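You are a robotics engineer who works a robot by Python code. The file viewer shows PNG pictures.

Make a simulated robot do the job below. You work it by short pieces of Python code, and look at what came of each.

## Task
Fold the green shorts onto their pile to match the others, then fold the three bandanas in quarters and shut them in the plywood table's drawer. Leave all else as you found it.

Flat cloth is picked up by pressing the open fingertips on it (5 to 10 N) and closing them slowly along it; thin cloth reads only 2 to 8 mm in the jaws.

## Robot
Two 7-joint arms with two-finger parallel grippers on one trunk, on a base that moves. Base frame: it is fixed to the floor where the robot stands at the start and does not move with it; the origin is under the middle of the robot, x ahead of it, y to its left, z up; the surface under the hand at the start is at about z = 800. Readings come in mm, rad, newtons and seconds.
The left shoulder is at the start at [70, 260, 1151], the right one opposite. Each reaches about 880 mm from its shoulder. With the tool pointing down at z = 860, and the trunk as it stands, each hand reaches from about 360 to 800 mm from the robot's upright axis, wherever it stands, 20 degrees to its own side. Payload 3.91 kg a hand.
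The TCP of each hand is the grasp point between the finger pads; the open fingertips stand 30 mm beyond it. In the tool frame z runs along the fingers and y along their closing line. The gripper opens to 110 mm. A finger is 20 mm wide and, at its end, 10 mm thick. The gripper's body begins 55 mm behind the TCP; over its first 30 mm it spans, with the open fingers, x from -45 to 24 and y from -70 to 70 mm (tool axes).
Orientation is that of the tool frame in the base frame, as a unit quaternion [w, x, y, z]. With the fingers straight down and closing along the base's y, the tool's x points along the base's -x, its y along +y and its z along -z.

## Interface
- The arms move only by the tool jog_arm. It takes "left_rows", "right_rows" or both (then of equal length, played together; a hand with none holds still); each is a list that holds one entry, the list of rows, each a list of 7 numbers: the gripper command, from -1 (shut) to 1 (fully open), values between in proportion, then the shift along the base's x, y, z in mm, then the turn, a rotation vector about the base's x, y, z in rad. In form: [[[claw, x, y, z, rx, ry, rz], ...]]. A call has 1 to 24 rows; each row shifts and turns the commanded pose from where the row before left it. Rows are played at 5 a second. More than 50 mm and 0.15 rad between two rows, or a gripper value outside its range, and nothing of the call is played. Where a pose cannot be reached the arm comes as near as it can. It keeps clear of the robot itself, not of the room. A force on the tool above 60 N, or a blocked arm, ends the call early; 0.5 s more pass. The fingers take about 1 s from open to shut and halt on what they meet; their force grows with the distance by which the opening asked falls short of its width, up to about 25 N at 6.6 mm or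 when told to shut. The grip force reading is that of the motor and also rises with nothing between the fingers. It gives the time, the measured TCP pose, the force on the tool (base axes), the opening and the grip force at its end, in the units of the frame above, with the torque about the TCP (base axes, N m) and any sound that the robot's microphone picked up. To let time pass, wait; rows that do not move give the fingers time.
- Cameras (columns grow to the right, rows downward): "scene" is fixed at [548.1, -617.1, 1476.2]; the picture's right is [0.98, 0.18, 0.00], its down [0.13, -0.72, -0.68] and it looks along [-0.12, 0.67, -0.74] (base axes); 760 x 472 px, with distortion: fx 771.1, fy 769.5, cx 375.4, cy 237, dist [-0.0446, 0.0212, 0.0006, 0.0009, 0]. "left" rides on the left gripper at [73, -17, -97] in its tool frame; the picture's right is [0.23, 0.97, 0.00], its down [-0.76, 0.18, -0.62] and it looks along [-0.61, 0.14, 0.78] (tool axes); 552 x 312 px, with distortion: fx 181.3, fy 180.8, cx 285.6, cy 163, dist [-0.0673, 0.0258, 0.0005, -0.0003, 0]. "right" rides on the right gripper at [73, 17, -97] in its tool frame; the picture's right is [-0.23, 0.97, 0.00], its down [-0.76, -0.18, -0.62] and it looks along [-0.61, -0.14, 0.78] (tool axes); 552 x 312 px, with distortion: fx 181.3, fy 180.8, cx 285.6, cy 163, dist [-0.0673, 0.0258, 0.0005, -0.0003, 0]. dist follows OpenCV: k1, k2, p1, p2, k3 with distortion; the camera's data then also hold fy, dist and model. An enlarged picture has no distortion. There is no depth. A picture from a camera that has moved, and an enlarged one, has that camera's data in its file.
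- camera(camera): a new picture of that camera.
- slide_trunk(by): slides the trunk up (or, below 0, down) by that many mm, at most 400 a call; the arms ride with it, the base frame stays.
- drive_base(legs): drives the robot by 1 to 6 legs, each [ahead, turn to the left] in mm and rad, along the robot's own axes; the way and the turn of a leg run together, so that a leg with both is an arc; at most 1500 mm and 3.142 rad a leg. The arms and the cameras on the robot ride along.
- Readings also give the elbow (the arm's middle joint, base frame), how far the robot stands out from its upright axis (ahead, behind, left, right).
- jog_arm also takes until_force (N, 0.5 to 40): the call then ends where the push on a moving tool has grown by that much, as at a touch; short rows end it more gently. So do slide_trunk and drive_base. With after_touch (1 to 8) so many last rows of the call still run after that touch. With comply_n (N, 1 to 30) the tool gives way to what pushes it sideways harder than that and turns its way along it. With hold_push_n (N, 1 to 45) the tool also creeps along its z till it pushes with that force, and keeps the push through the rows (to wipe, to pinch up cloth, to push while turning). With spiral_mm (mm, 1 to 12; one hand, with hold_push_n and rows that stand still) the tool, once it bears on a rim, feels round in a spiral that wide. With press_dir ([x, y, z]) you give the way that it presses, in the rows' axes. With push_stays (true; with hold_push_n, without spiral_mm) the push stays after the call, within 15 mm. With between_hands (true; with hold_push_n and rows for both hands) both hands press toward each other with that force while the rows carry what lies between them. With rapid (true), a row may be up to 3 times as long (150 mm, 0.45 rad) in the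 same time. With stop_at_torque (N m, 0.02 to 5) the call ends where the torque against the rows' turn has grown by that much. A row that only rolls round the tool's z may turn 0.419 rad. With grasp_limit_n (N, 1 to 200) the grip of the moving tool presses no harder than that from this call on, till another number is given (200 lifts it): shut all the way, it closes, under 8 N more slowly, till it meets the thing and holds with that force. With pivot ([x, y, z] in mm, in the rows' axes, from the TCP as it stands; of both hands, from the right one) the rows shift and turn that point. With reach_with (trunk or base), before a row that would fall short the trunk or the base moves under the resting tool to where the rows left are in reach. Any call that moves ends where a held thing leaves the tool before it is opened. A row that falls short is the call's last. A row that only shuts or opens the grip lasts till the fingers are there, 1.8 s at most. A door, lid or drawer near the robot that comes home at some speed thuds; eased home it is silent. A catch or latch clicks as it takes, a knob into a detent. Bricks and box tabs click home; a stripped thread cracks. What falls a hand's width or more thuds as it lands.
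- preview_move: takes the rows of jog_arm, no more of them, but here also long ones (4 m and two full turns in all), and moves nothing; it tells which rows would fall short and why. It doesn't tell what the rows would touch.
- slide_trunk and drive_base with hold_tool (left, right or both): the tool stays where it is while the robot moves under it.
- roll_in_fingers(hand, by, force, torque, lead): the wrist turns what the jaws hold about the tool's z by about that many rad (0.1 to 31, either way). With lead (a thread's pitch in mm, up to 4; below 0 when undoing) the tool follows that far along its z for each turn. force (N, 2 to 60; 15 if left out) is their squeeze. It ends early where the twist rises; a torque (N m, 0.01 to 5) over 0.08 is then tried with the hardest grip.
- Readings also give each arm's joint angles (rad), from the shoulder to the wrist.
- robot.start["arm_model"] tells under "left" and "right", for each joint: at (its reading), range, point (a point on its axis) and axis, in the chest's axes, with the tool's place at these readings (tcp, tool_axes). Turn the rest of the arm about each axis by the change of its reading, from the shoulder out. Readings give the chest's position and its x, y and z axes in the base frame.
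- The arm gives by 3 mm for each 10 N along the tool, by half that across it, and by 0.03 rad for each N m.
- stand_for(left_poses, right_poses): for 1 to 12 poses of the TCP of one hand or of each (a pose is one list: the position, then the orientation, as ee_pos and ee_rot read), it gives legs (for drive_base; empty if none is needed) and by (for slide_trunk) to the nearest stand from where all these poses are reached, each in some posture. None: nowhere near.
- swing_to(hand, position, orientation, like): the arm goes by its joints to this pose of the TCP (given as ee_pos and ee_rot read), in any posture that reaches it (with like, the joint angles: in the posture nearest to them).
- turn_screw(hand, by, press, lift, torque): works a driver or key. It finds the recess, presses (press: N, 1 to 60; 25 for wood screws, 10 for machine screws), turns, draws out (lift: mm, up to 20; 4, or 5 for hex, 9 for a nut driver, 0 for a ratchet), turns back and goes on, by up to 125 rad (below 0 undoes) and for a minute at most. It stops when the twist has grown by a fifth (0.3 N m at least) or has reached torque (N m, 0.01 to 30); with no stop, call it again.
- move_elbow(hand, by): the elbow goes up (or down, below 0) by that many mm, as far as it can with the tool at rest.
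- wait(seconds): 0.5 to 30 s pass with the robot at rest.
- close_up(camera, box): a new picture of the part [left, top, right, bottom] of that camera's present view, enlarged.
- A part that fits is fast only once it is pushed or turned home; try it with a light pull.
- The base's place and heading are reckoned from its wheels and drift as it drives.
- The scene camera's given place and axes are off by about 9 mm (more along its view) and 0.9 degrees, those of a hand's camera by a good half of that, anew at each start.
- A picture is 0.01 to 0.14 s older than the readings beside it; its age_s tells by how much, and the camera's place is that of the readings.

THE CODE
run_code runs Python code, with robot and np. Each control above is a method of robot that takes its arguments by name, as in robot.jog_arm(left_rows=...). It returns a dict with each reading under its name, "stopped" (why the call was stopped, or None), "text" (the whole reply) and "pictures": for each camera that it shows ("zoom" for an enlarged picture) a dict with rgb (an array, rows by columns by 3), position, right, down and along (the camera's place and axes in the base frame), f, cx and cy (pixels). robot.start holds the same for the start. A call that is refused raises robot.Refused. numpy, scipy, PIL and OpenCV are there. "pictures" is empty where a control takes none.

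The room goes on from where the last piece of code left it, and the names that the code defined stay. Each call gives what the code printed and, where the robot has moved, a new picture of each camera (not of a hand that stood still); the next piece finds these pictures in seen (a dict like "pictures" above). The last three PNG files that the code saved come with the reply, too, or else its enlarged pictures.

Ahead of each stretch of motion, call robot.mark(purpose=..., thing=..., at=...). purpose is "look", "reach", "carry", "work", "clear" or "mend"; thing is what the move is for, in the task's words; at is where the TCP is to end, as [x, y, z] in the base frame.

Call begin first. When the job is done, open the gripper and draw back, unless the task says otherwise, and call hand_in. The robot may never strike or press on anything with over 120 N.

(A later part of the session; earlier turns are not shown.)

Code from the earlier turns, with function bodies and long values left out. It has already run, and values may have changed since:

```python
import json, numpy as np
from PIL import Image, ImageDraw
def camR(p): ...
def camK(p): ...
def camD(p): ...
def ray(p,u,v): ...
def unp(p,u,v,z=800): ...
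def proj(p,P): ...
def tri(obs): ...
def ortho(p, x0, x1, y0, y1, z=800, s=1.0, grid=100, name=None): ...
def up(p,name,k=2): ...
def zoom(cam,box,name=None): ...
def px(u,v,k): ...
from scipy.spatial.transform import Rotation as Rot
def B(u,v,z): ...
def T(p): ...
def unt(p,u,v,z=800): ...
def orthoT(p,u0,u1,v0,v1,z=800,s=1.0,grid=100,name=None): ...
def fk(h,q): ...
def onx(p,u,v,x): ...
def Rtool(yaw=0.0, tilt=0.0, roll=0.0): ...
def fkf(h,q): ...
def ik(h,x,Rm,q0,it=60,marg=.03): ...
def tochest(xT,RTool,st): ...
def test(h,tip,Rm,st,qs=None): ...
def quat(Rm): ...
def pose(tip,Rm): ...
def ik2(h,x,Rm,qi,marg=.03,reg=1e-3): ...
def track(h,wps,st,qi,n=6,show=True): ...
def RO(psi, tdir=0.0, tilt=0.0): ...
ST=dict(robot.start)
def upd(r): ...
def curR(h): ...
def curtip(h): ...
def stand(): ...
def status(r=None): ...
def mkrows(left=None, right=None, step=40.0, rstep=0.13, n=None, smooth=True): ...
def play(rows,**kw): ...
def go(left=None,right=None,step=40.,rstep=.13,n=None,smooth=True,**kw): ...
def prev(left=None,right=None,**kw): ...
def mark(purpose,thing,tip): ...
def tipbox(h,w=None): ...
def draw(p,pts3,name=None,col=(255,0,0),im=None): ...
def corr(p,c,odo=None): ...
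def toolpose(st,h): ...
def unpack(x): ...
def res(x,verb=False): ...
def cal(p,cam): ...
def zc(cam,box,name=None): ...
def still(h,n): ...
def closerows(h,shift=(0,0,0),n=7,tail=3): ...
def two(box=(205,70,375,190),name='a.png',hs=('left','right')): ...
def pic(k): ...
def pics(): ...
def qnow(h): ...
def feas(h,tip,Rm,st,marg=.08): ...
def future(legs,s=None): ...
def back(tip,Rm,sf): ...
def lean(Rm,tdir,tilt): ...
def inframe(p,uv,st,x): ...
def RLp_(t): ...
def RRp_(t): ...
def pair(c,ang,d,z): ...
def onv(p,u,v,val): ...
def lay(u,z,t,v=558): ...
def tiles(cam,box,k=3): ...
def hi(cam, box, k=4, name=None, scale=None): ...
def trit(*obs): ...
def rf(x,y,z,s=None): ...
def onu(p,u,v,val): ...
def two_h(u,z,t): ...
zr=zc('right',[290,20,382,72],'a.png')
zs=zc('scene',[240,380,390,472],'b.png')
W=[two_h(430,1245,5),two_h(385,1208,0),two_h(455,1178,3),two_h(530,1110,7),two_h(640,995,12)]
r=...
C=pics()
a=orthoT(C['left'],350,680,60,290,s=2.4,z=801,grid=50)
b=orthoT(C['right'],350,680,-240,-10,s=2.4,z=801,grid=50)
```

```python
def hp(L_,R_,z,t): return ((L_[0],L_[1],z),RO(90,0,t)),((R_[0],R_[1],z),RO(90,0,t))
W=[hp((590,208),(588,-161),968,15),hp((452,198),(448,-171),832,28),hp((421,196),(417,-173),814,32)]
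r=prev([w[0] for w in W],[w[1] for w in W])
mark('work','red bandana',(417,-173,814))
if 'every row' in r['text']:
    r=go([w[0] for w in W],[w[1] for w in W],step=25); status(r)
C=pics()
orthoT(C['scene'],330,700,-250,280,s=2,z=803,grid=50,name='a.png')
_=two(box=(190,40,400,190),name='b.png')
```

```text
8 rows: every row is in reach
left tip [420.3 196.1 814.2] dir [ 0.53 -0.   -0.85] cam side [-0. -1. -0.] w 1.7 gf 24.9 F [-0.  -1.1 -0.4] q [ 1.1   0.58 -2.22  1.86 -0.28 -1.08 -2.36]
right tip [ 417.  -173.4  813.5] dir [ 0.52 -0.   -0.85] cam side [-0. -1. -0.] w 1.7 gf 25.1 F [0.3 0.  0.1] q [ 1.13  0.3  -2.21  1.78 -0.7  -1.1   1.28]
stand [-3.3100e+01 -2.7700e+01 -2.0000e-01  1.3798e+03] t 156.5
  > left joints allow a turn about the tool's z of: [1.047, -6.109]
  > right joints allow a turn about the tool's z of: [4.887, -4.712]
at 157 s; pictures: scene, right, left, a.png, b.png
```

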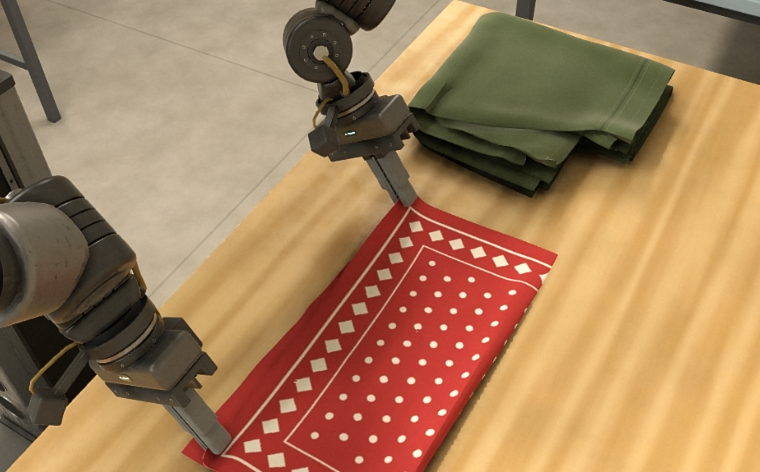

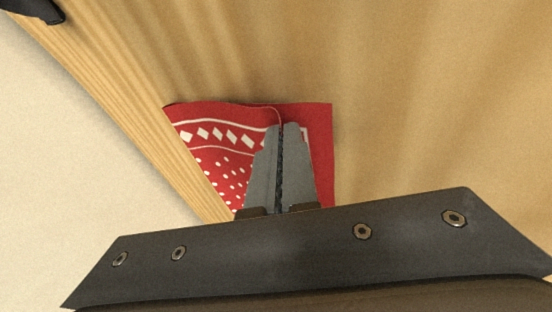

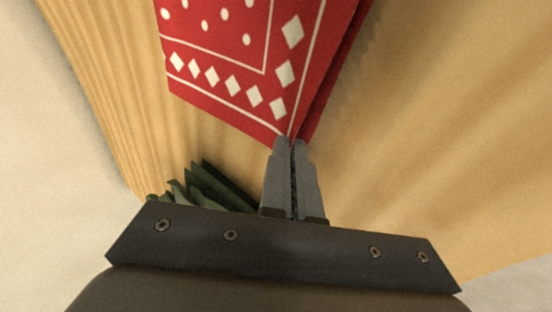

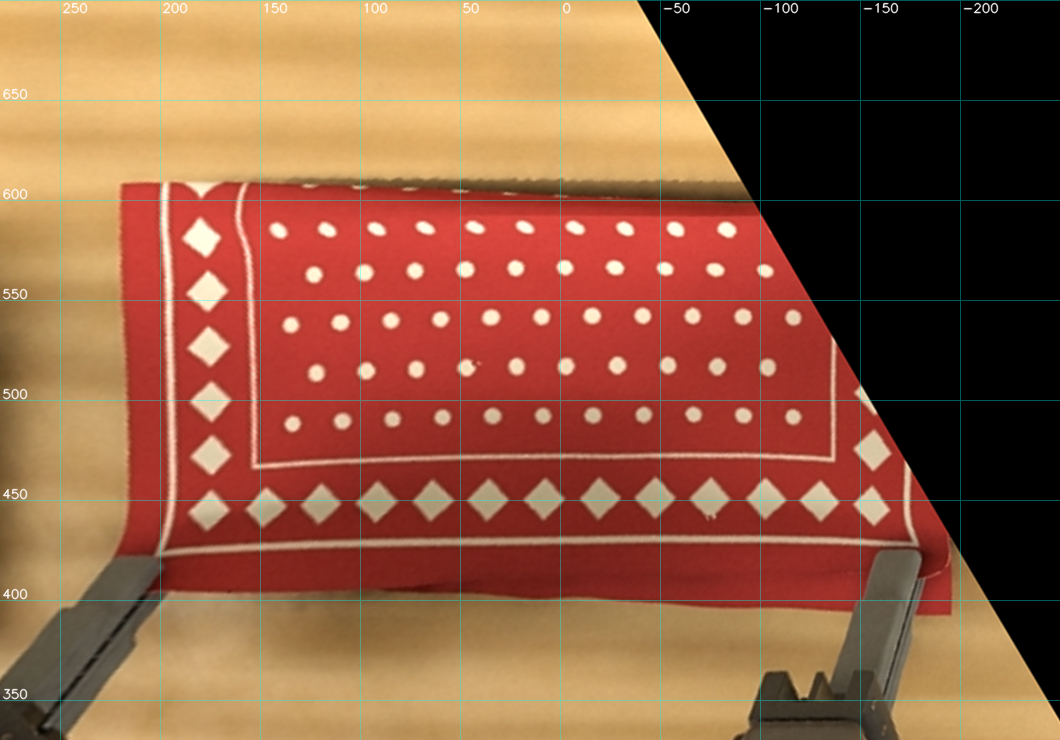

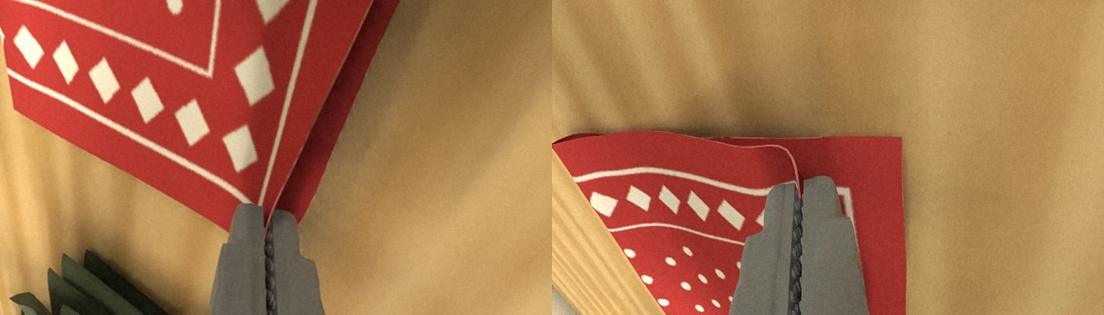

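```python
r=go([((419,196,814),None,0)],[((404,-173,814),None,0)],n=3)
mark('clear','red bandana',(375,-173,870))
r=go([((418,196,817),None,20)],[((403,-173,817),None,20)],n=3)
wl=[((392,198,850),None,30),((400,198,900),RO(90,0,15),44)]; wr=[((378,-175,850),None,30),((380,-180,900),RO(90,0,15),44)]
r=prev(wl,wr)
if 'every row' in r['text']:
    r=go(wl,wr,step=25); status(r)
C=pics()
orthoT(C['scene'],330,700,-250,280,s=2,z=803,grid=50,name='a.png')
```

```text
4 rows: every row is in reach
left tip [400.6 198.  900. ] dir [ 0.26 -0.   -0.97] cam side [ 0.   -1.    0.01] w 43.5 gf 0.0 F [-0.  -0.5 -0.2] q [ 1.25  0.62 -1.9   2.05 -1.15 -0.73 -1.78]
right tip [ 380.4 -179.6  899.9] dir [ 0.26 -0.01 -0.97] cam side [ 0.   -1.    0.01] w 44.3 gf 0.1 F [-0.1 -0.3  0. ] q [ 1.26  0.35 -1.95  2.03 -1.3  -0.73  1.67]
stand [-3.3100e+01 -2.7700e+01 -2.0000e-01  1.3801e+03] t 160.2
  > left joints allow a turn about the tool's z of: [1.222, -4.712]
  > right joints allow a turn about the tool's z of: [1.222, -4.712]
at 160 s; pictures: scene, right, left, a.png
```

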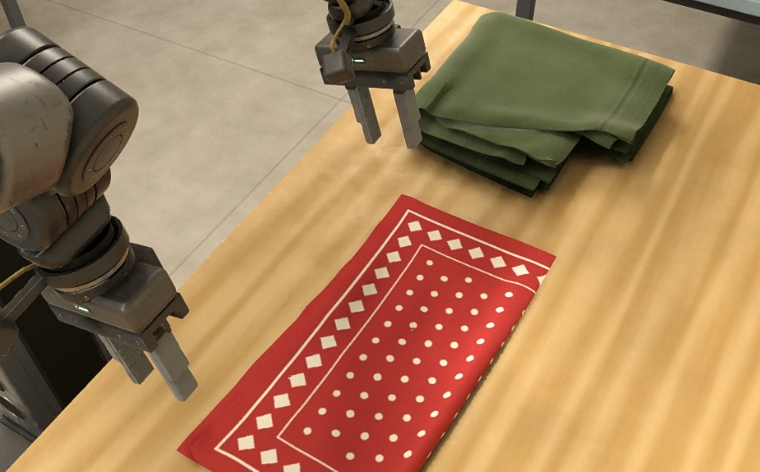

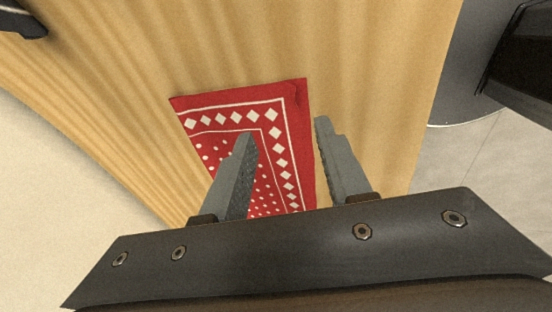

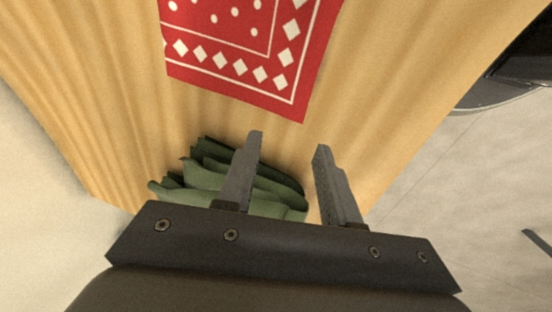

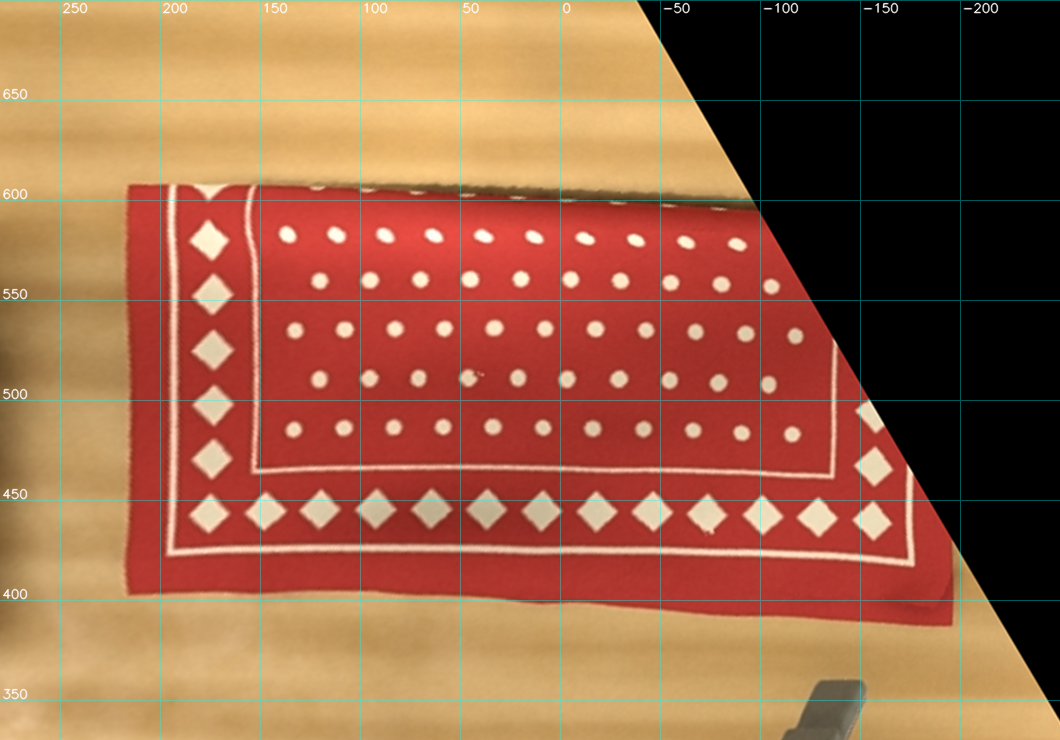

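```python
def Rzx(zd,xd):
    z=np.array(zd,float);z/=np.linalg.norm(z);x=np.array(xd,float);x=x-z*(x@z);x/=np.linalg.norm(x);return np.stack([x,np.cross(z,x),z],1)
s_=stand()
for hdg,zc_ in ((0,1150),(0,1050),(-40,1100),(-70,1100)):
  for nm,Rd in (('cam right',Rzx((1,0,-.15),(0,-1,0))),('cam up',Rzx((1,0,-.15),(0,0,1)))):
    st_=(s_[0],s_[1],np.radians(hdg),zc_); print('---',hdg,zc_,nm)
    Rm_=Rot.from_euler('z',np.radians(hdg)).as_matrix()
    q,_=ik2('right',*tochest(rf(400,-300,950,st_),Rm_@RO(90,0,15),st_),np.array([1.9,.5,-2,1.9,-1.2,0,1.]))[:2]
    track('right',[((120,-560,800),Rzx((1,0,-1),Rd[:,0])),((280,-615,700),Rd),((-40,-615,700),Rd)],st_,q,n=8)
```

```text
--- 0 1150 cam right
right [ 120 -560  800] err 0 worst 77 [ 1.31  2.42 -2.42  2.3   0.11 -0.02 -0.61] elbow [-197. -526.   48.]
right [ 280 -615  700] err 51 worst 51 [ 2.37  2.54 -2.54  1.52 -0.37  0.55 -0.95] elbow [-121. -490. -234.]
right [ -40 -615  700] err 28 worst 70 [ 2.18  2.54 -2.54  0.66 -1.44  1.48 -2.18] elbow [-163. -490. -192.]
--- 0 1150 cam up
right [ 120 -560  800] err 0 worst 87 [ 1.34  2.45 -2.4   2.3   0.04 -0.02 -2.18] elbow [-206. -518.   41.]
right [ 280 -615  700] err 51 worst 51 [ 2.37  2.54 -2.54  1.52 -0.37  0.55 -2.52] elbow [-121. -490. -234.]
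right [ -40 -615  700] err 77 worst 77 [ 2.06  2.54 -2.54  0.85 -0.72  1.47 -2.97] elbow [-183. -490. -165.]
--- 0 1050 cam right
right [ 120 -560  800] err 0 worst 115 [ 0.96  2.54 -2.11  2.46  0.14  0.07 -0.43] elbow [-182. -497.  157.]
right [ 280 -615  700] err 5 worst 5 [ 2.15  2.54 -2.54  1.89 -0.04  0.34 -0.76] elbow [-169. -490. -185.]
right [ -40 -615  700] err 46 worst 87 [ 1.95  2.54 -2.5   0.89 -1.44  1.66 -2.16] elbow [-201. -491. -133.]
--- 0 1050 cam up
right [ 120 -560  800] err 0 worst 124 [ 0.96  2.54 -2.11  2.46  0.14  0.07 -2.  ] elbow [-182. -497.  157.]
right [ 280 -615  700] err 5 worst 5 [ 2.15  2.54 -2.54  1.89 -0.04  0.34 -2.33] elbow [-169. -490. -185.]
right [ -40 -615  700] err 82 worst 87 [ 1.9   2.54 -2.47  0.97 -0.73  1.6  -2.97] elbow [-207. -491. -119.]
--- -40 1100 cam right
right [ 120 -560  800] err 0 worst 8 [ 1.97  1.3  -2.52  2.31 -0.24 -0.33 -0.08] elbow [ 187. -620.   22.]
right [ 280 -615  700] err 0 worst 0 [ 1.07  0.8  -2.24  1.43  0.9   0.03 -0.23] elbow [ 307. -515. -151.]
right [ -40 -615  700] err 0 worst 0 [ 0.74  1.26 -2.38  1.49  1.38  0.45 -0.24] elbow [ 145. -614. -115.]
--- -40 1100 cam up
right [ 120 -560  800] err 0 worst 26 [ 1.95  1.31 -2.5   2.31 -0.25 -0.33 -1.65] elbow [ 186. -621.   20.]
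right [ 280 -615  700] err 0 worst 0 [ 1.07  0.8  -2.22  1.44  0.89  0.03 -1.8 ] elbow [ 306. -515. -152.]
right [ -40 -615  700] err 0 worst 0 [ 0.73  1.26 -2.37  1.49  1.37  0.45 -1.81] elbow [ 143. -614. -115.]
--- -70 1100 cam right
right [ 120 -560  800] err 0 worst 0 [ 1.78  0.47 -2.29  1.88 -0.14 -0.08  0.08] elbow [ 415. -410.   51.]
right [ 280 -615  700] err 0 worst 0 [ 1.05  0.12 -2.02  0.81  0.52  0.42 -0.14] elbow [ 392. -276. -200.]
right [ -40 -615  700] err 0 worst 0 [ 1.09  0.81 -2.2   1.33  0.74  0.61 -0.27] elbow [ 309. -516. -146.]
--- -70 1100 cam up
right [ 120 -560  800] err 0 worst 6 [ 1.8   0.45 -2.35  1.88 -0.09 -0.08 -1.47] elbow [ 416. -403.   60.]
right [ 280 -615  700] err 0 worst 0 [ 1.06  0.11 -2.06  0.8   0.55  0.41 -1.67] elbow [ 393. -273. -198.]
right [ -40 -615  700] err 0 worst 0 [ 1.11  0.79 -2.25  1.33  0.79  0.6  -1.81] elbow [ 314. -513. -144.]
at 160 s; pictures: none, as the robot has not moved
```

```python
mark('reach','drawer',(250,-610,700))
r=upd(robot.drive_base(legs=[[0,np.radians(-55)]])); status(r)
r=upd(robot.slide_trunk(by=-260,hold_tool='both')); status(r)
Rlook=Rzx((1,0,-.4),(0,0,1))
wr=[((130,-590,790),Rlook,60)]
r=prev(None,wr)
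```

```text
left tip [ 396.3 -260.4  900.1] dir [ 0.14 -0.21 -0.97] cam side [-0.83 -0.56 -0.  ] w 43.5 gf 0.1 F [-0.6 -0.3 -0.2] q [ 1.25  0.61 -1.91  2.05 -1.16 -0.72 -1.77]
right tip [  71.  -453.7  900.6] dir [ 0.14 -0.21 -0.97] cam side [-0.83 -0.56  0.  ] w 44.3 gf 0.1 F [-0.3 -0.  -0.1] q [ 1.26  0.35 -1.94  2.03 -1.3  -0.72  1.67]
stand [ -31.5  -31.8  -56.7 1380.1] t 163.4
left tip [ 396.  -260.6  900.4] dir [ 0.14 -0.21 -0.97] cam side [-0.83 -0.56 -0.  ] w 43.5 gf 0.0 F [-0.2 -0.3 -0.1] q [ 1.9   0.62 -1.72  2.46 -1.46 -0.04 -1.3 ]
right tip [  71.1 -453.8  901.2] dir [ 0.14 -0.21 -0.97] cam side [-0.83 -0.56  0.01] w 44.3 gf 0.1 F [-0.3  0.1  0.2] q [ 1.91  0.35 -1.7   2.45 -1.45 -0.03  2.08]
stand [ -31.5  -31.8  -56.7 1122.1] t 167.8
20 rows: right hand would fall short: row 6, 8 (row 6: joint 3, 4 at its end (1 is at the shoulder); short by 8.0 mm and 0.122 rad; another posture of the arm reaches the last pose; with reach_with the robot looks for a place from which the rows are in reach)
at 168 s; pictures: scene, right, left
```

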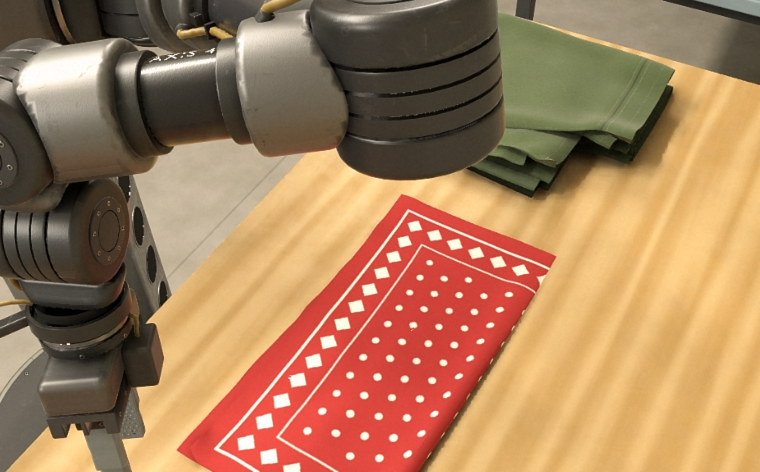

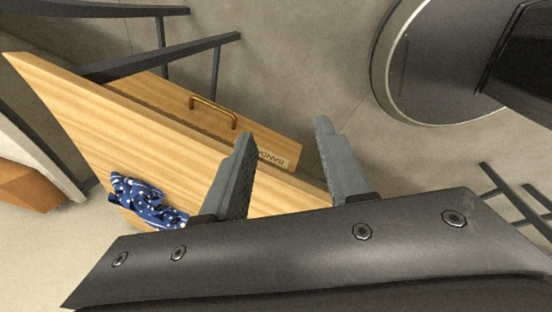

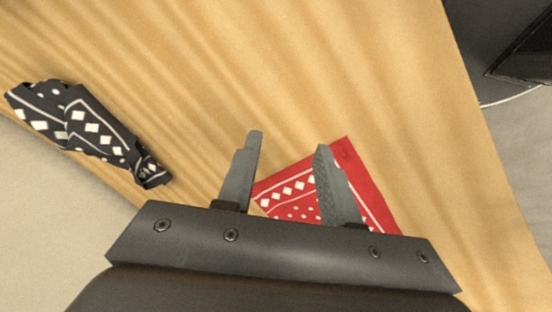

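```python
D1=hi('right',[90,50,320,190],k=4,name='a.png',scale=5)
```

```text
at 168 s; pictures: a.png
```

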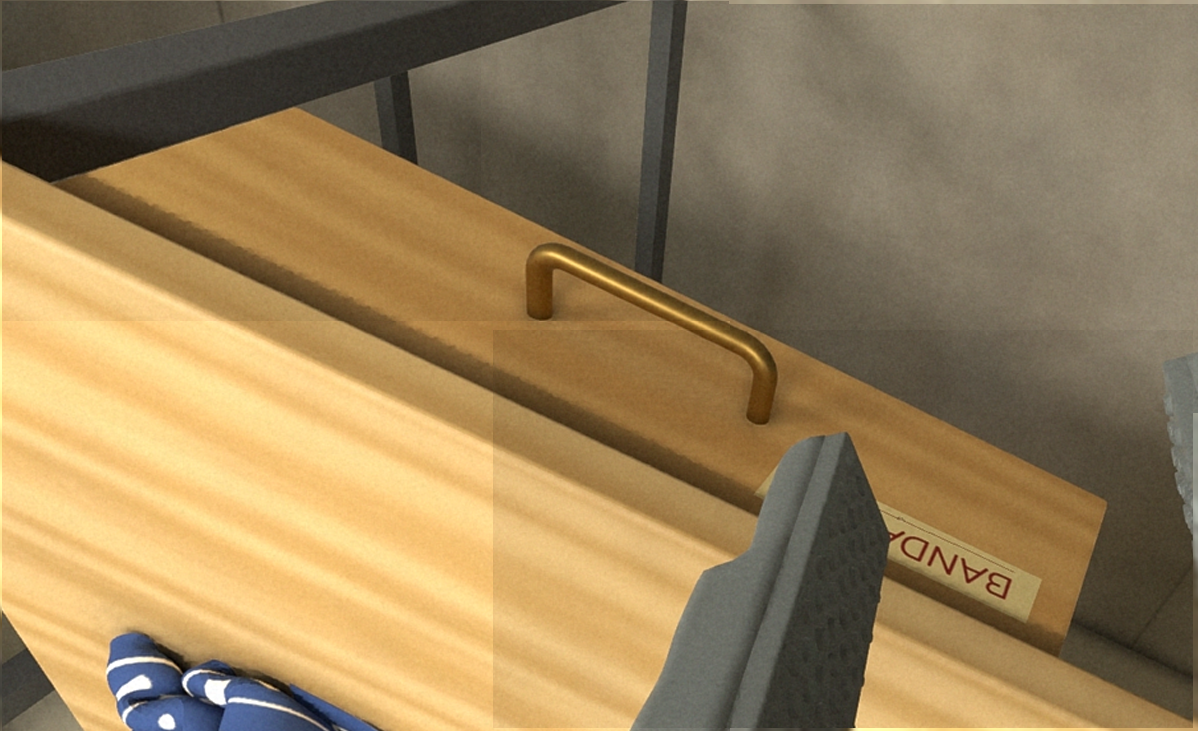

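```python
print('edge',unt(D1,0,215,800).round(0),unt(D1,1000,730,800).round(0))
for uu in (270,280,290,300):
    print(uu,[onu(D1,*q,uu).round(0).tolist() for q in [(296,107),(1106,502),(540,316),(759,420)]])
Rh=Rzx((1,0,-.22),(0,-1,0))
wr=[((100,-560,830),Rzx((.6,-.1,-.8),(-.4,-.9,0)),50),((165,-595,730),Rh,50)]
r=prev(None,wr)
```

```text
edge [ 229. -789.  800.] [ 263. -419.  800.]
270 [[270.0, -854.0, 619.0], [270.0, -406.0, 633.0], [270.0, -680.0, 686.0], [270.0, -571.0, 688.0]]
280 [[280.0, -868.0, 605.0], [280.0, -404.0, 620.0], [280.0, -688.0, 674.0], [280.0, -575.0, 677.0]]
290 [[290.0, -883.0, 591.0], [290.0, -402.0, 607.0], [290.0, -696.0, 663.0], [290.0, -580.0, 665.0]]
300 [[300.0, -897.0, 577.0], [300.0, -401.0, 593.0], [300.0, -704.0, 651.0], [300.0, -584.0, 654.0]]
12 rows: every row is in reach
at 168 s; pictures: scene
```

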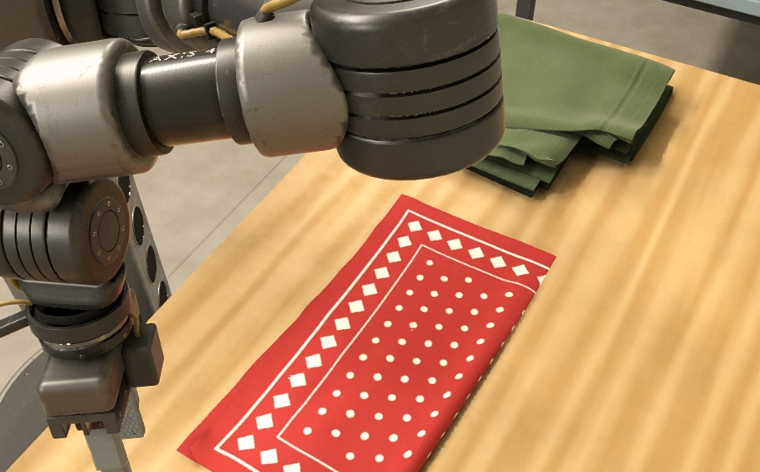

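```python
C=pics()
a=orthoT(C['right'],150,500,-1000,-250,s=1.5,z=800,grid=50)
b=orthoT(C['left'],200,650,-550,200,s=1.5,z=800,grid=50)
Image.fromarray(np.vstack([b,a])).save('a.png')
```

```text
at 168 s; pictures: a.png
```

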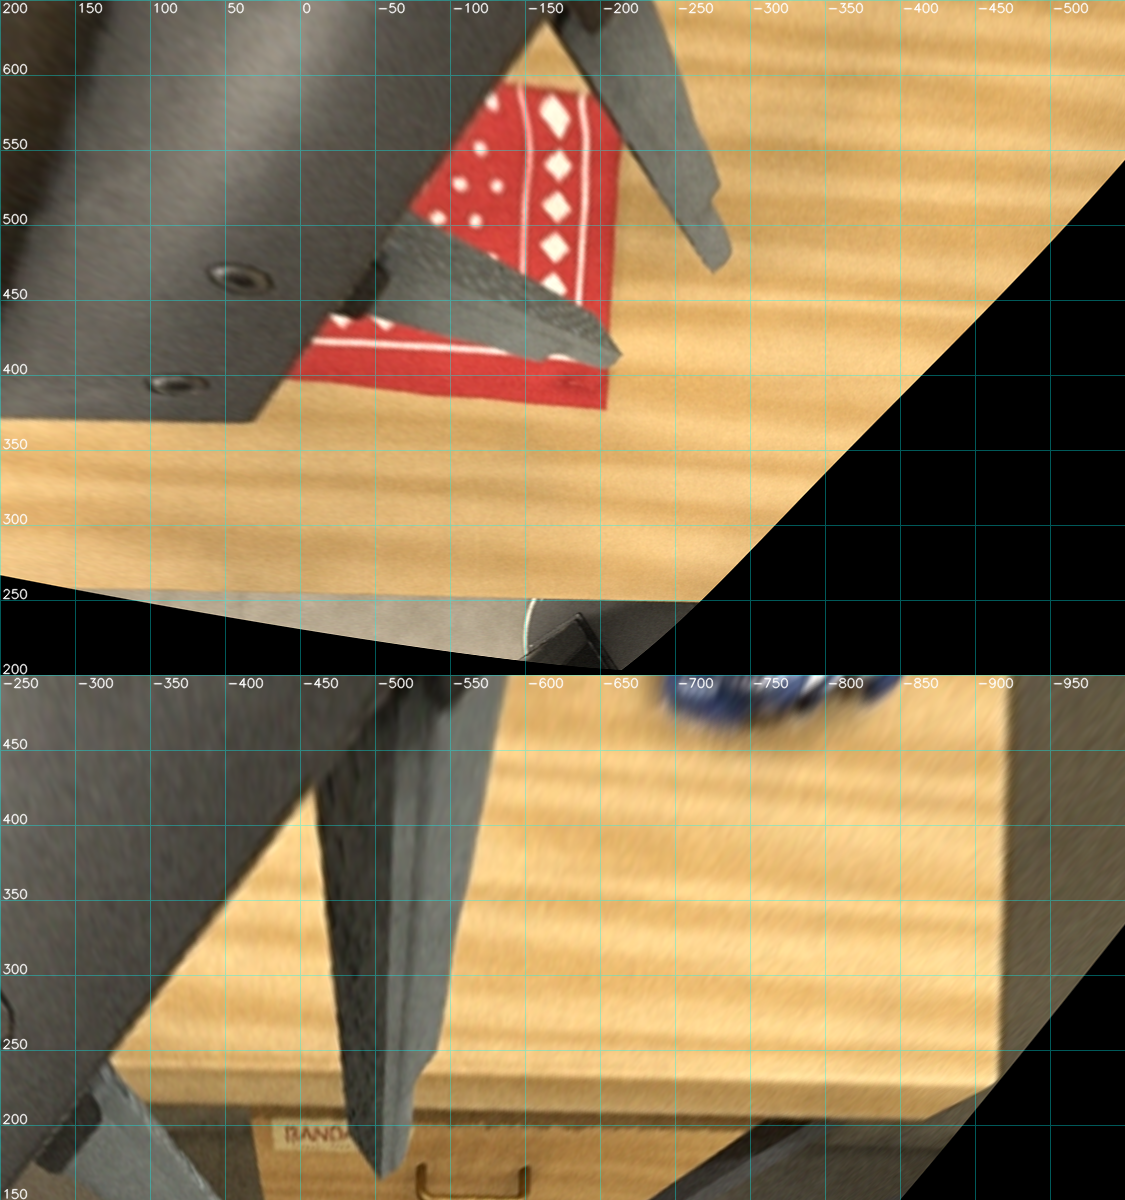

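```python
Rh=Rzx((1,-.023,-.2),(-.023,-1,0))
wr=[((90,-565,830),Rzx((.6,-.1,-.8),(-.4,-.9,0)),50),((155,-615,720),Rh,50)]
r=prev(None,wr)
if 'every row' in r['text']:
    r=go(None,wr,step=40,rstep=.14); status(r)
D2=hi('right',[160,0,420,210],k=3,name='a.png',scale=4)
```

```text
12 rows: every row is in reach
left tip [ 395.8 -260.7  900.1] dir [ 0.14 -0.21 -0.97] cam side [-0.83 -0.56 -0.  ] w 43.5 gf 0.1 F [-0.6 -0.2  0. ] q [ 1.9   0.62 -1.72  2.46 -1.46 -0.04 -1.3 ]
right tip [ 154.1 -615.5  719.6] dir [ 0.98 -0.02 -0.19] cam side [-0.02 -1.   -0.  ] w 50.4 gf 0.1 F [-1.9 -0.8 -1.6] q [ 0.88  0.82 -1.72  1.5   0.37  0.28 -0.49]
stand [ -31.5  -31.8  -56.7 1120.9] t 170.5
  > right joints allow a turn about the tool's z of: [4.538, -2.793]
at 171 s; pictures: scene, right, a.png
```

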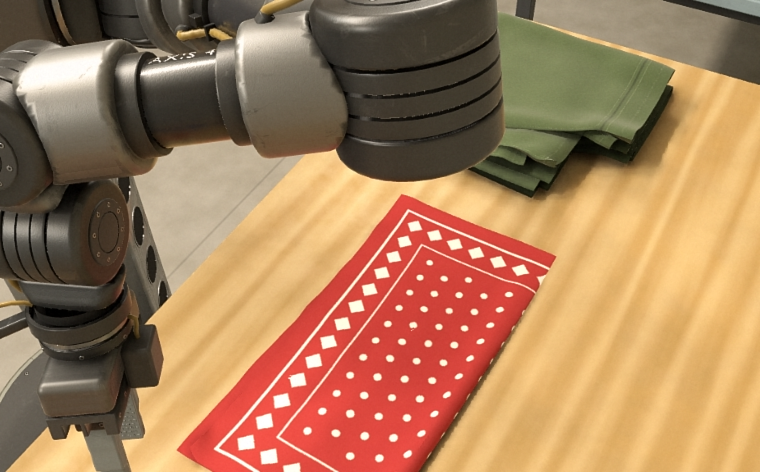

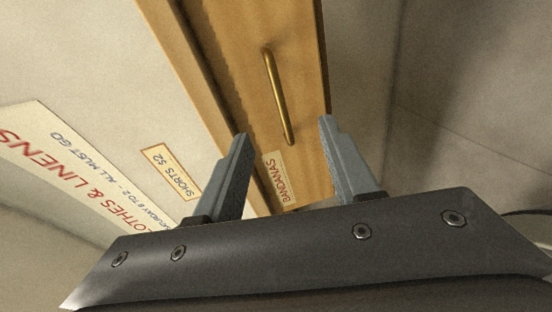

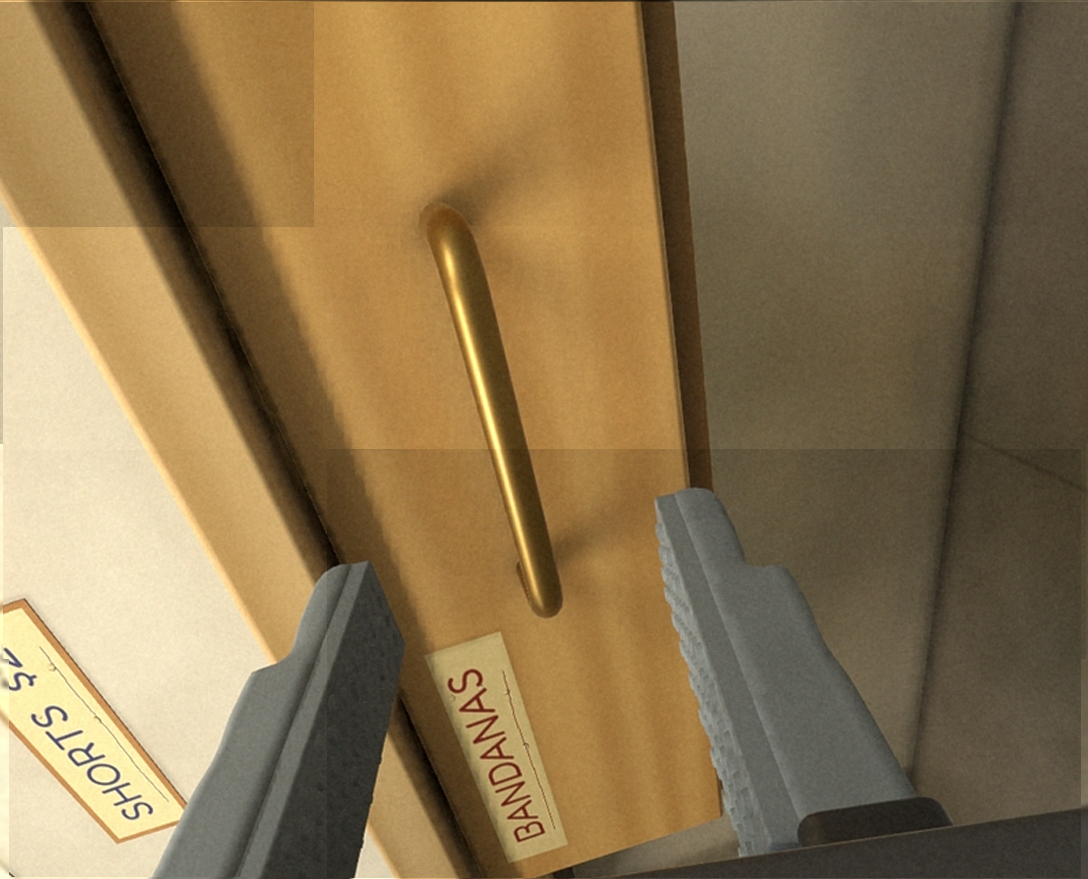

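```python
for n,a,b in (('post R',(540,316),(440,222)),('post L',(759,420),(531,577)),('front corner',(1106,502),(721,815)),('label1',(1041,579),(567,844)),('label2',(1026,622),(508,862)),('bendR',(545,255),(450,235)),('bendL',(764,362),(545,600))):
    print(n,trit((D1,*a),(D2,*b)))
# the bar as the meeting line of two planes
def plane(p,a,b):
    n=np.cross(T(ray(p,*a)),T(ray(p,*b)));n/=np.linalg.norm(n);return n,n@T(p['position'])
n1,d1=plane(D1,(580,265),(735,338)); n2,d2=plane(D2,(462,280),(534,560))
for vv in (-650,-615,-580): print(np.linalg.solve(np.array([n1,n2,[0,1,0]]),[d1,d2,vv]).round(1))
print([onu(D2,*q,255).round(0) for q in [(640,2),(690,480),(118,2),(330,480)]])
```

```text
post R (array([ 250.1, -664.1,  709.7]), array([1., 1.]))
post L (array([ 249.9, -562.5,  711.7]), array([0.2, 0.2]))
front corner (array([ 256. , -408.9,  654.5]), array([1.5, 1.5]))
label1 (array([ 253. , -426. ,  726.9]), array([1.2, 1.2]))
label2 (array([ 253. , -426. ,  754.2]), array([1.6, 1.6]))
bendR (array([ 220.6, -662.3,  709.7]), array([2.2, 2.2]))
bendL (array([ 223.3, -566.7,  710.1]), array([1.9, 1.9]))
[ 215.1 -650.   711.5]
[ 215.2 -615.   711.8]
[ 215.3 -580.   712.1]
[array([ 255., -694.,  652.]), array([ 255., -576.,  653.]), array([ 255., -718.,  763.]), array([ 255., -611.,  761.])]
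at 171 s; pictures: none, as the robot has not moved
```

```python
tip=np.array([217,-613,711.])+17*Rh[:,2]
r=go(None,[(tip,Rh,40)],step=22)
r=go(None,[(None,None,0)],n=1); r=play({'right':still('right',3)}); status(r)
z=zc('right',[200,40,380,180],'a.png')
dirD=np.array([-1,.018,0.])
mark('work','drawer',tip+dirD*280)
r=prev(None,[(tip+dirD*320,)])
if 6<ST['right_width']<16:
    t0=curtip('right')
    r=go(None,[(t0+dirD*30,),],n=5,comply_n=8); status(r)
```

```text
left tip [ 395.9 -260.6  899.9] dir [ 0.14 -0.21 -0.97] cam side [-0.83 -0.56 -0.  ] w 43.5 gf 0.1 F [-0.5 -0.4 -0.3] q [ 1.9   0.62 -1.72  2.46 -1.46 -0.04 -1.3 ]
right tip [ 233.1 -613.1  707.5] dir [ 0.98 -0.02 -0.2 ] cam side [-0.02 -1.    0.  ] w 9.9 gf 24.7 F [-1.8 -1.1 -0.1] q [ 0.9   0.63 -1.68  1.34  0.32  0.24 -0.48]
stand [ -31.5  -31.8  -56.7 1120.8] t 174.0
  > right joints allow a turn about the tool's z of: [4.712, -2.967]
8 rows: every row is in reach
left tip [ 397.2 -260.8  899.3] dir [ 0.14 -0.21 -0.97] cam side [-0.83 -0.56  0.  ] w 43.5 gf 0.1 F [-0.6 -0.4 -0.3] q [ 1.9   0.62 -1.72  2.46 -1.46 -0.04 -1.3 ]
right tip [ 210.6 -612.7  707.5] dir [ 0.98 -0.02 -0.2 ] cam side [-0.02 -1.    0.  ] w 9.9 gf 24.7 F [12.  -1.9 -1.6] q [ 0.88  0.68 -1.68  1.4   0.33  0.25 -0.49]
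stand [ -31.5  -31.7  -56.7 1120.8] t 175.5
  > right joints allow a turn about the tool's z of: [4.712, -2.793]
at 175 s; pictures: scene, right, a.png
```

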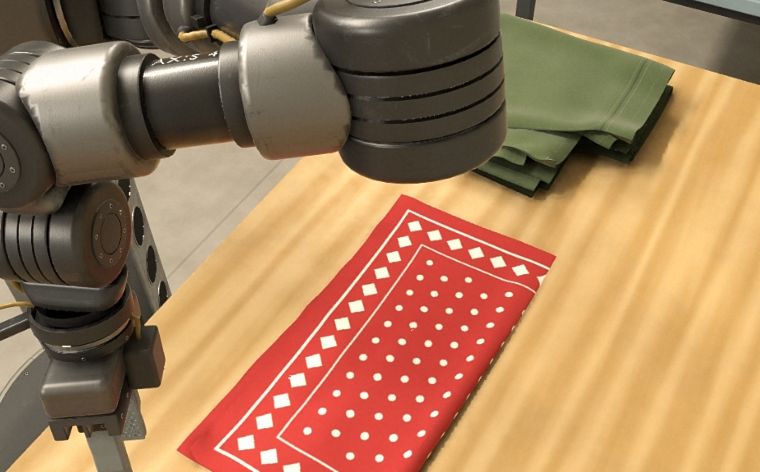

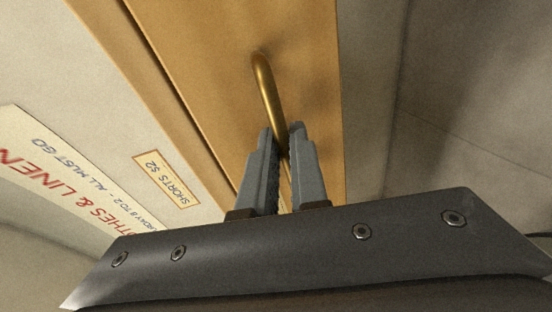

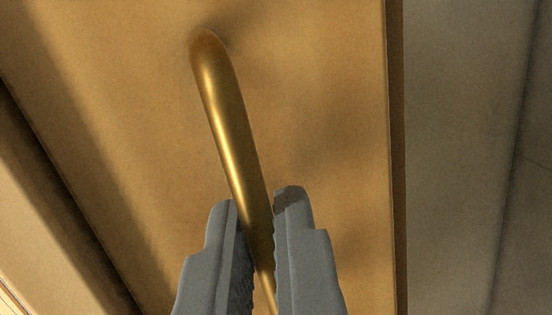

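```python
t0=curtip('right')
r=go(None,[(t0+dirD*170,),],n=12,comply_n=8); status(r)
if not r['stopped'] and T(ST['right_force'])[0]<22:
    t0=curtip('right')
    r=go(None,[(t0+dirD*120,),],n=12,until_force=10); status(r)
```

```text
left tip [ 396.9 -260.5  899.4] dir [ 0.14 -0.21 -0.97] cam side [-0.83 -0.56  0.  ] w 43.5 gf 0.0 F [-0.6 -0.3 -0.4] q [ 1.9   0.62 -1.72  2.46 -1.46 -0.04 -1.3 ]
right tip [  40.7 -608.8  707.4] dir [ 0.98 -0.02 -0.2 ] cam side [-0.02 -1.    0.  ] w 9.9 gf 24.9 F [11.4  1.  -1.4] q [ 0.74  1.03 -1.69  1.57  0.43  0.44 -0.55]
stand [ -31.5  -31.8  -56.7 1120.8] t 178.3
  > right joints allow a turn about the tool's z of: [3.84, -2.618]
left tip [ 397.7 -260.1  899.2] dir [ 0.14 -0.21 -0.97] cam side [-0.83 -0.56  0.  ] w 43.5 gf 0.0 F [-0.6 -0.2 -0.4] q [ 1.9   0.62 -1.72  2.46 -1.46 -0.04 -1.3 ]
right tip [ -75.  -606.6  708.2] dir [ 0.98 -0.02 -0.19] cam side [-0.02 -1.    0.  ] w 10.1 gf 24.9 F [19.6  0.2 -1.4] q [ 0.6   1.21 -1.66  1.54  0.56  0.66 -0.52]
stand [ -31.5  -31.8  -56.7 1120.8] t 183.7
  > right joints allow a turn about the tool's z of: [3.665, -2.618]
at 184 s; pictures: scene, right
```

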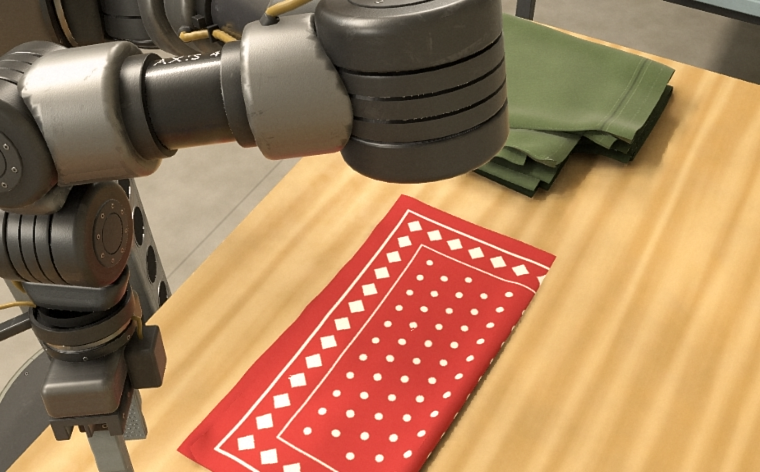

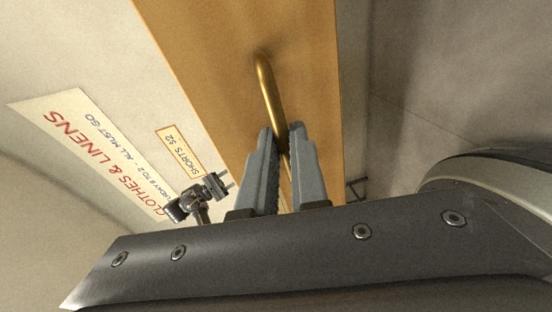

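```python
DRAW_TIP_OPEN=curtip('right').copy(); DRAW_ST=stand()
mark('clear','drawer',(90,-640,950))
t0=curtip('right')
r=go(None,[(t0+[3,0,0],None,45)],n=3)
wr=[(t0+[-45,0,12],None,45),((-125,-615,810),Rzx((.85,0,-.5),(0,-1,0)),45),((70,-640,950),RO(115),45)]
r=prev(None,wr)
if 'every row' in r['text']:
    r=go(None,wr,step=42,rstep=.14); status(r)
C=pics()
```

```text
13 rows: every row is in reach
left tip [ 395.9 -260.8  899.9] dir [ 0.14 -0.21 -0.97] cam side [-0.83 -0.56 -0.  ] w 43.5 gf 0.0 F [-0.3  0.1  0.1] q [ 1.9   0.63 -1.71  2.46 -1.47 -0.04 -1.3 ]
right tip [  68.8 -639.5  950.1] dir [ 0.  0. -1.] cam side [ 0.42 -0.91 -0.  ] w 45.1 gf 0.2 F [-0.3  0.4  0.1] q [ 2.03  0.49 -1.96  1.57 -1.41  0.4  -0.39]
stand [ -31.6  -31.6  -56.8 1120.1] t 190.6
  > right joints allow a turn about the tool's z of: [3.316, -2.793]
at 191 s; pictures: scene, right
```

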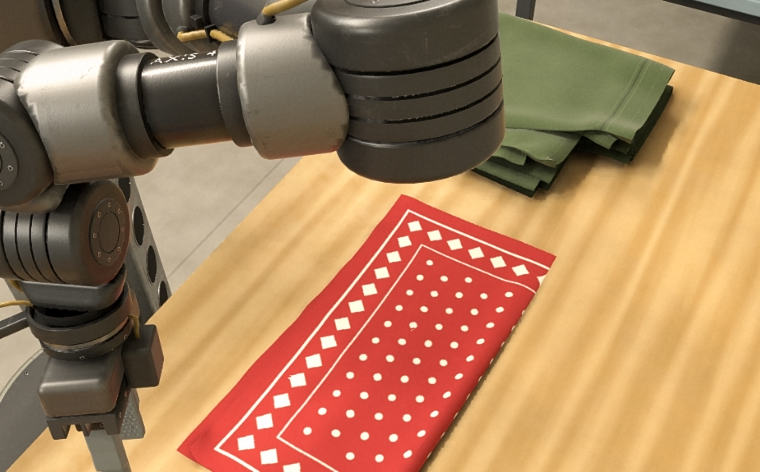

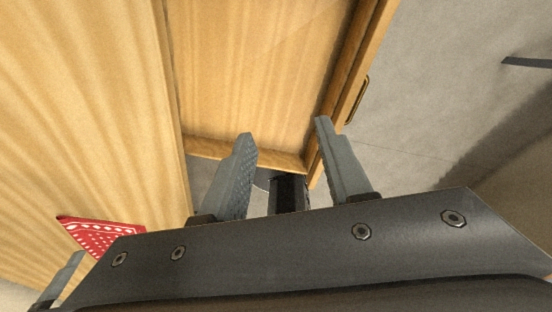

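```python
D3=hi('right',[140,0,420,210],k=3,name='a.png',scale=4)
```

```text
at 191 s; pictures: a.png
```

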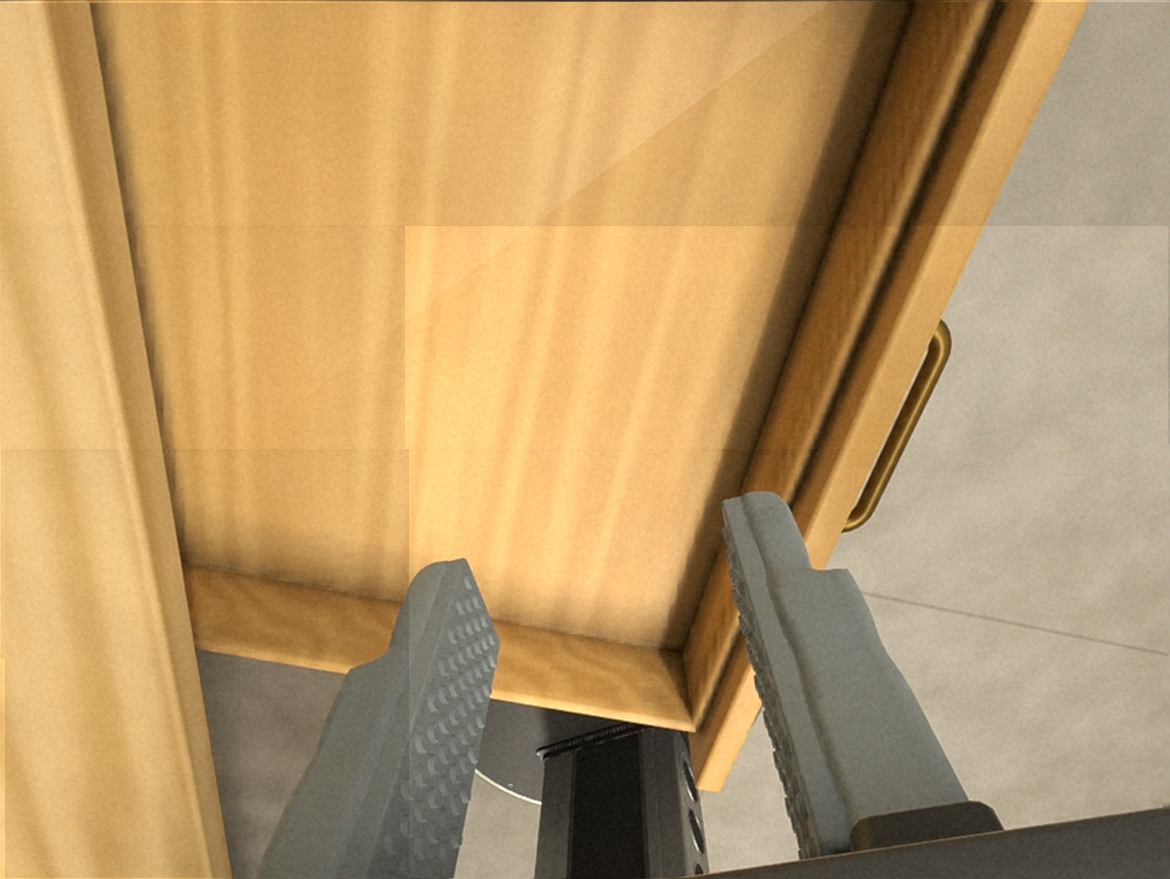

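```python
print('front top',[unt(D3,*q,762).round(0) for q in [(722,790),(700,790),(1085,2),(1030,2)]])
for z_ in (655,665,675): print('floor',z_,[unt(D3,*q,z_).round(0) for q in [(682,652),(190,563),(910,2)]])
for z_ in (715,730,745): print('rim',z_,[unt(D3,*q,z_).round(0) for q in [(692,720),(696,733),(198,650),(980,2)]])
print('table edge',[unt(D3,*q,800).round(0) for q in [(52,2),(195,860)]])
```

```text
front top [array([ -50., -400.,  762.]), array([ -37., -397.,  762.]), array([ -56., -758.,  762.]), array([ -39., -754.,  762.])]
floor 655 [array([ -28., -421.,  655.]), array([ 299., -427.,  655.]), array([ -34., -762.,  655.])]
floor 665 [array([ -25., -428.,  665.]), array([ 294., -434.,  665.]), array([ -31., -760.,  665.])]
floor 675 [array([ -23., -435.,  675.]), array([ 288., -441.,  675.]), array([ -28., -759.,  675.])]
rim 715 [array([ -32., -412.,  715.]), array([ -38., -401.,  715.]), array([ 272., -407.,  715.]), array([ -41., -758.,  715.])]
rim 730 [array([ -27., -424.,  730.]), array([ -33., -414.,  730.]), array([ 264., -420.,  730.]), array([ -36., -756.,  730.])]
rim 745 [array([ -23., -437.,  745.]), array([ -28., -427.,  745.]), array([ 255., -433.,  745.]), array([ -30., -754.,  745.])]
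table edge [array([ 232., -697.,  800.]), array([ 250., -320.,  800.])]
at 191 s; pictures: none, as the robot has not moved
```

```python
mark('reach','red bandana',(580,10,800))
r=upd(robot.drive_base(legs=[[0,np.radians(58)]])); status(r)
RLm=RO(180,0,15); RRm=RO(180,0,4)
wl=[((398,10,875),RLm,42)]; wr=[((575,10,880),RRm,42)]
r=prev(wl+[((418,10,802),)],wr+[((580,10,802),)])
if 'every row' in r['text']:
    r=go(wl,wr,step=42,rstep=.14); status(r)
C=pics()
a=orthoT(C['left'],330,650,-220,240,s=2,z=802,grid=50)
b=orthoT(C['right'],330,650,-220,240,s=2,z=802,grid=50)
Image.fromarray(np.vstack([b,a])).save('a.png')
```

```text
left tip [389.7 217.1 900.2] dir [ 0.25  0.01 -0.97] cam side [ 0.05 -1.   -0.  ] w 43.5 gf 0.0 F [-0.1 -0.5 -0.3] q [ 1.9   0.63 -1.71  2.46 -1.47 -0.04 -1.3 ]
right tip [ 545.2 -259.1  949.9] dir [-0. -0. -1.] cam side [ 0.99 -0.11 -0.  ] w 45.1 gf 0.1 F [-0.6 -0.2  0.3] q [ 2.03  0.49 -1.96  1.57 -1.41  0.4  -0.39]
stand [ -31.6  -25.8    2.2 1120.1] t 194.1
14 rows: every row is in reach
left tip [398.1  10.1 875. ] dir [ 0.26  0.   -0.97] cam side [ 0.97 -0.    0.26] w 43.5 gf 0.1 F [ 0.1 -0.4 -0.1] q [ 1.99 -0.02 -1.89  2.12 -1.21 -0.04  0.51]
right tip [575.7  12.4 879.9] dir [ 0.07  0.   -1.  ] cam side [1.   0.   0.07] w 42.0 gf 0.0 F [-0.4 -0.4  0.3] q [ 1.9  -0.2  -2.11  1.07 -1.15  0.5  -0.23]
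stand [ -31.6  -25.8    2.2 1120.5] t 197.5
  > left joints allow a turn about the tool's z of: [3.491, -2.443]
  > right joints allow a turn about the tool's z of: [3.316, -3.142]
at 198 s; pictures: scene, right, left, a.png
```

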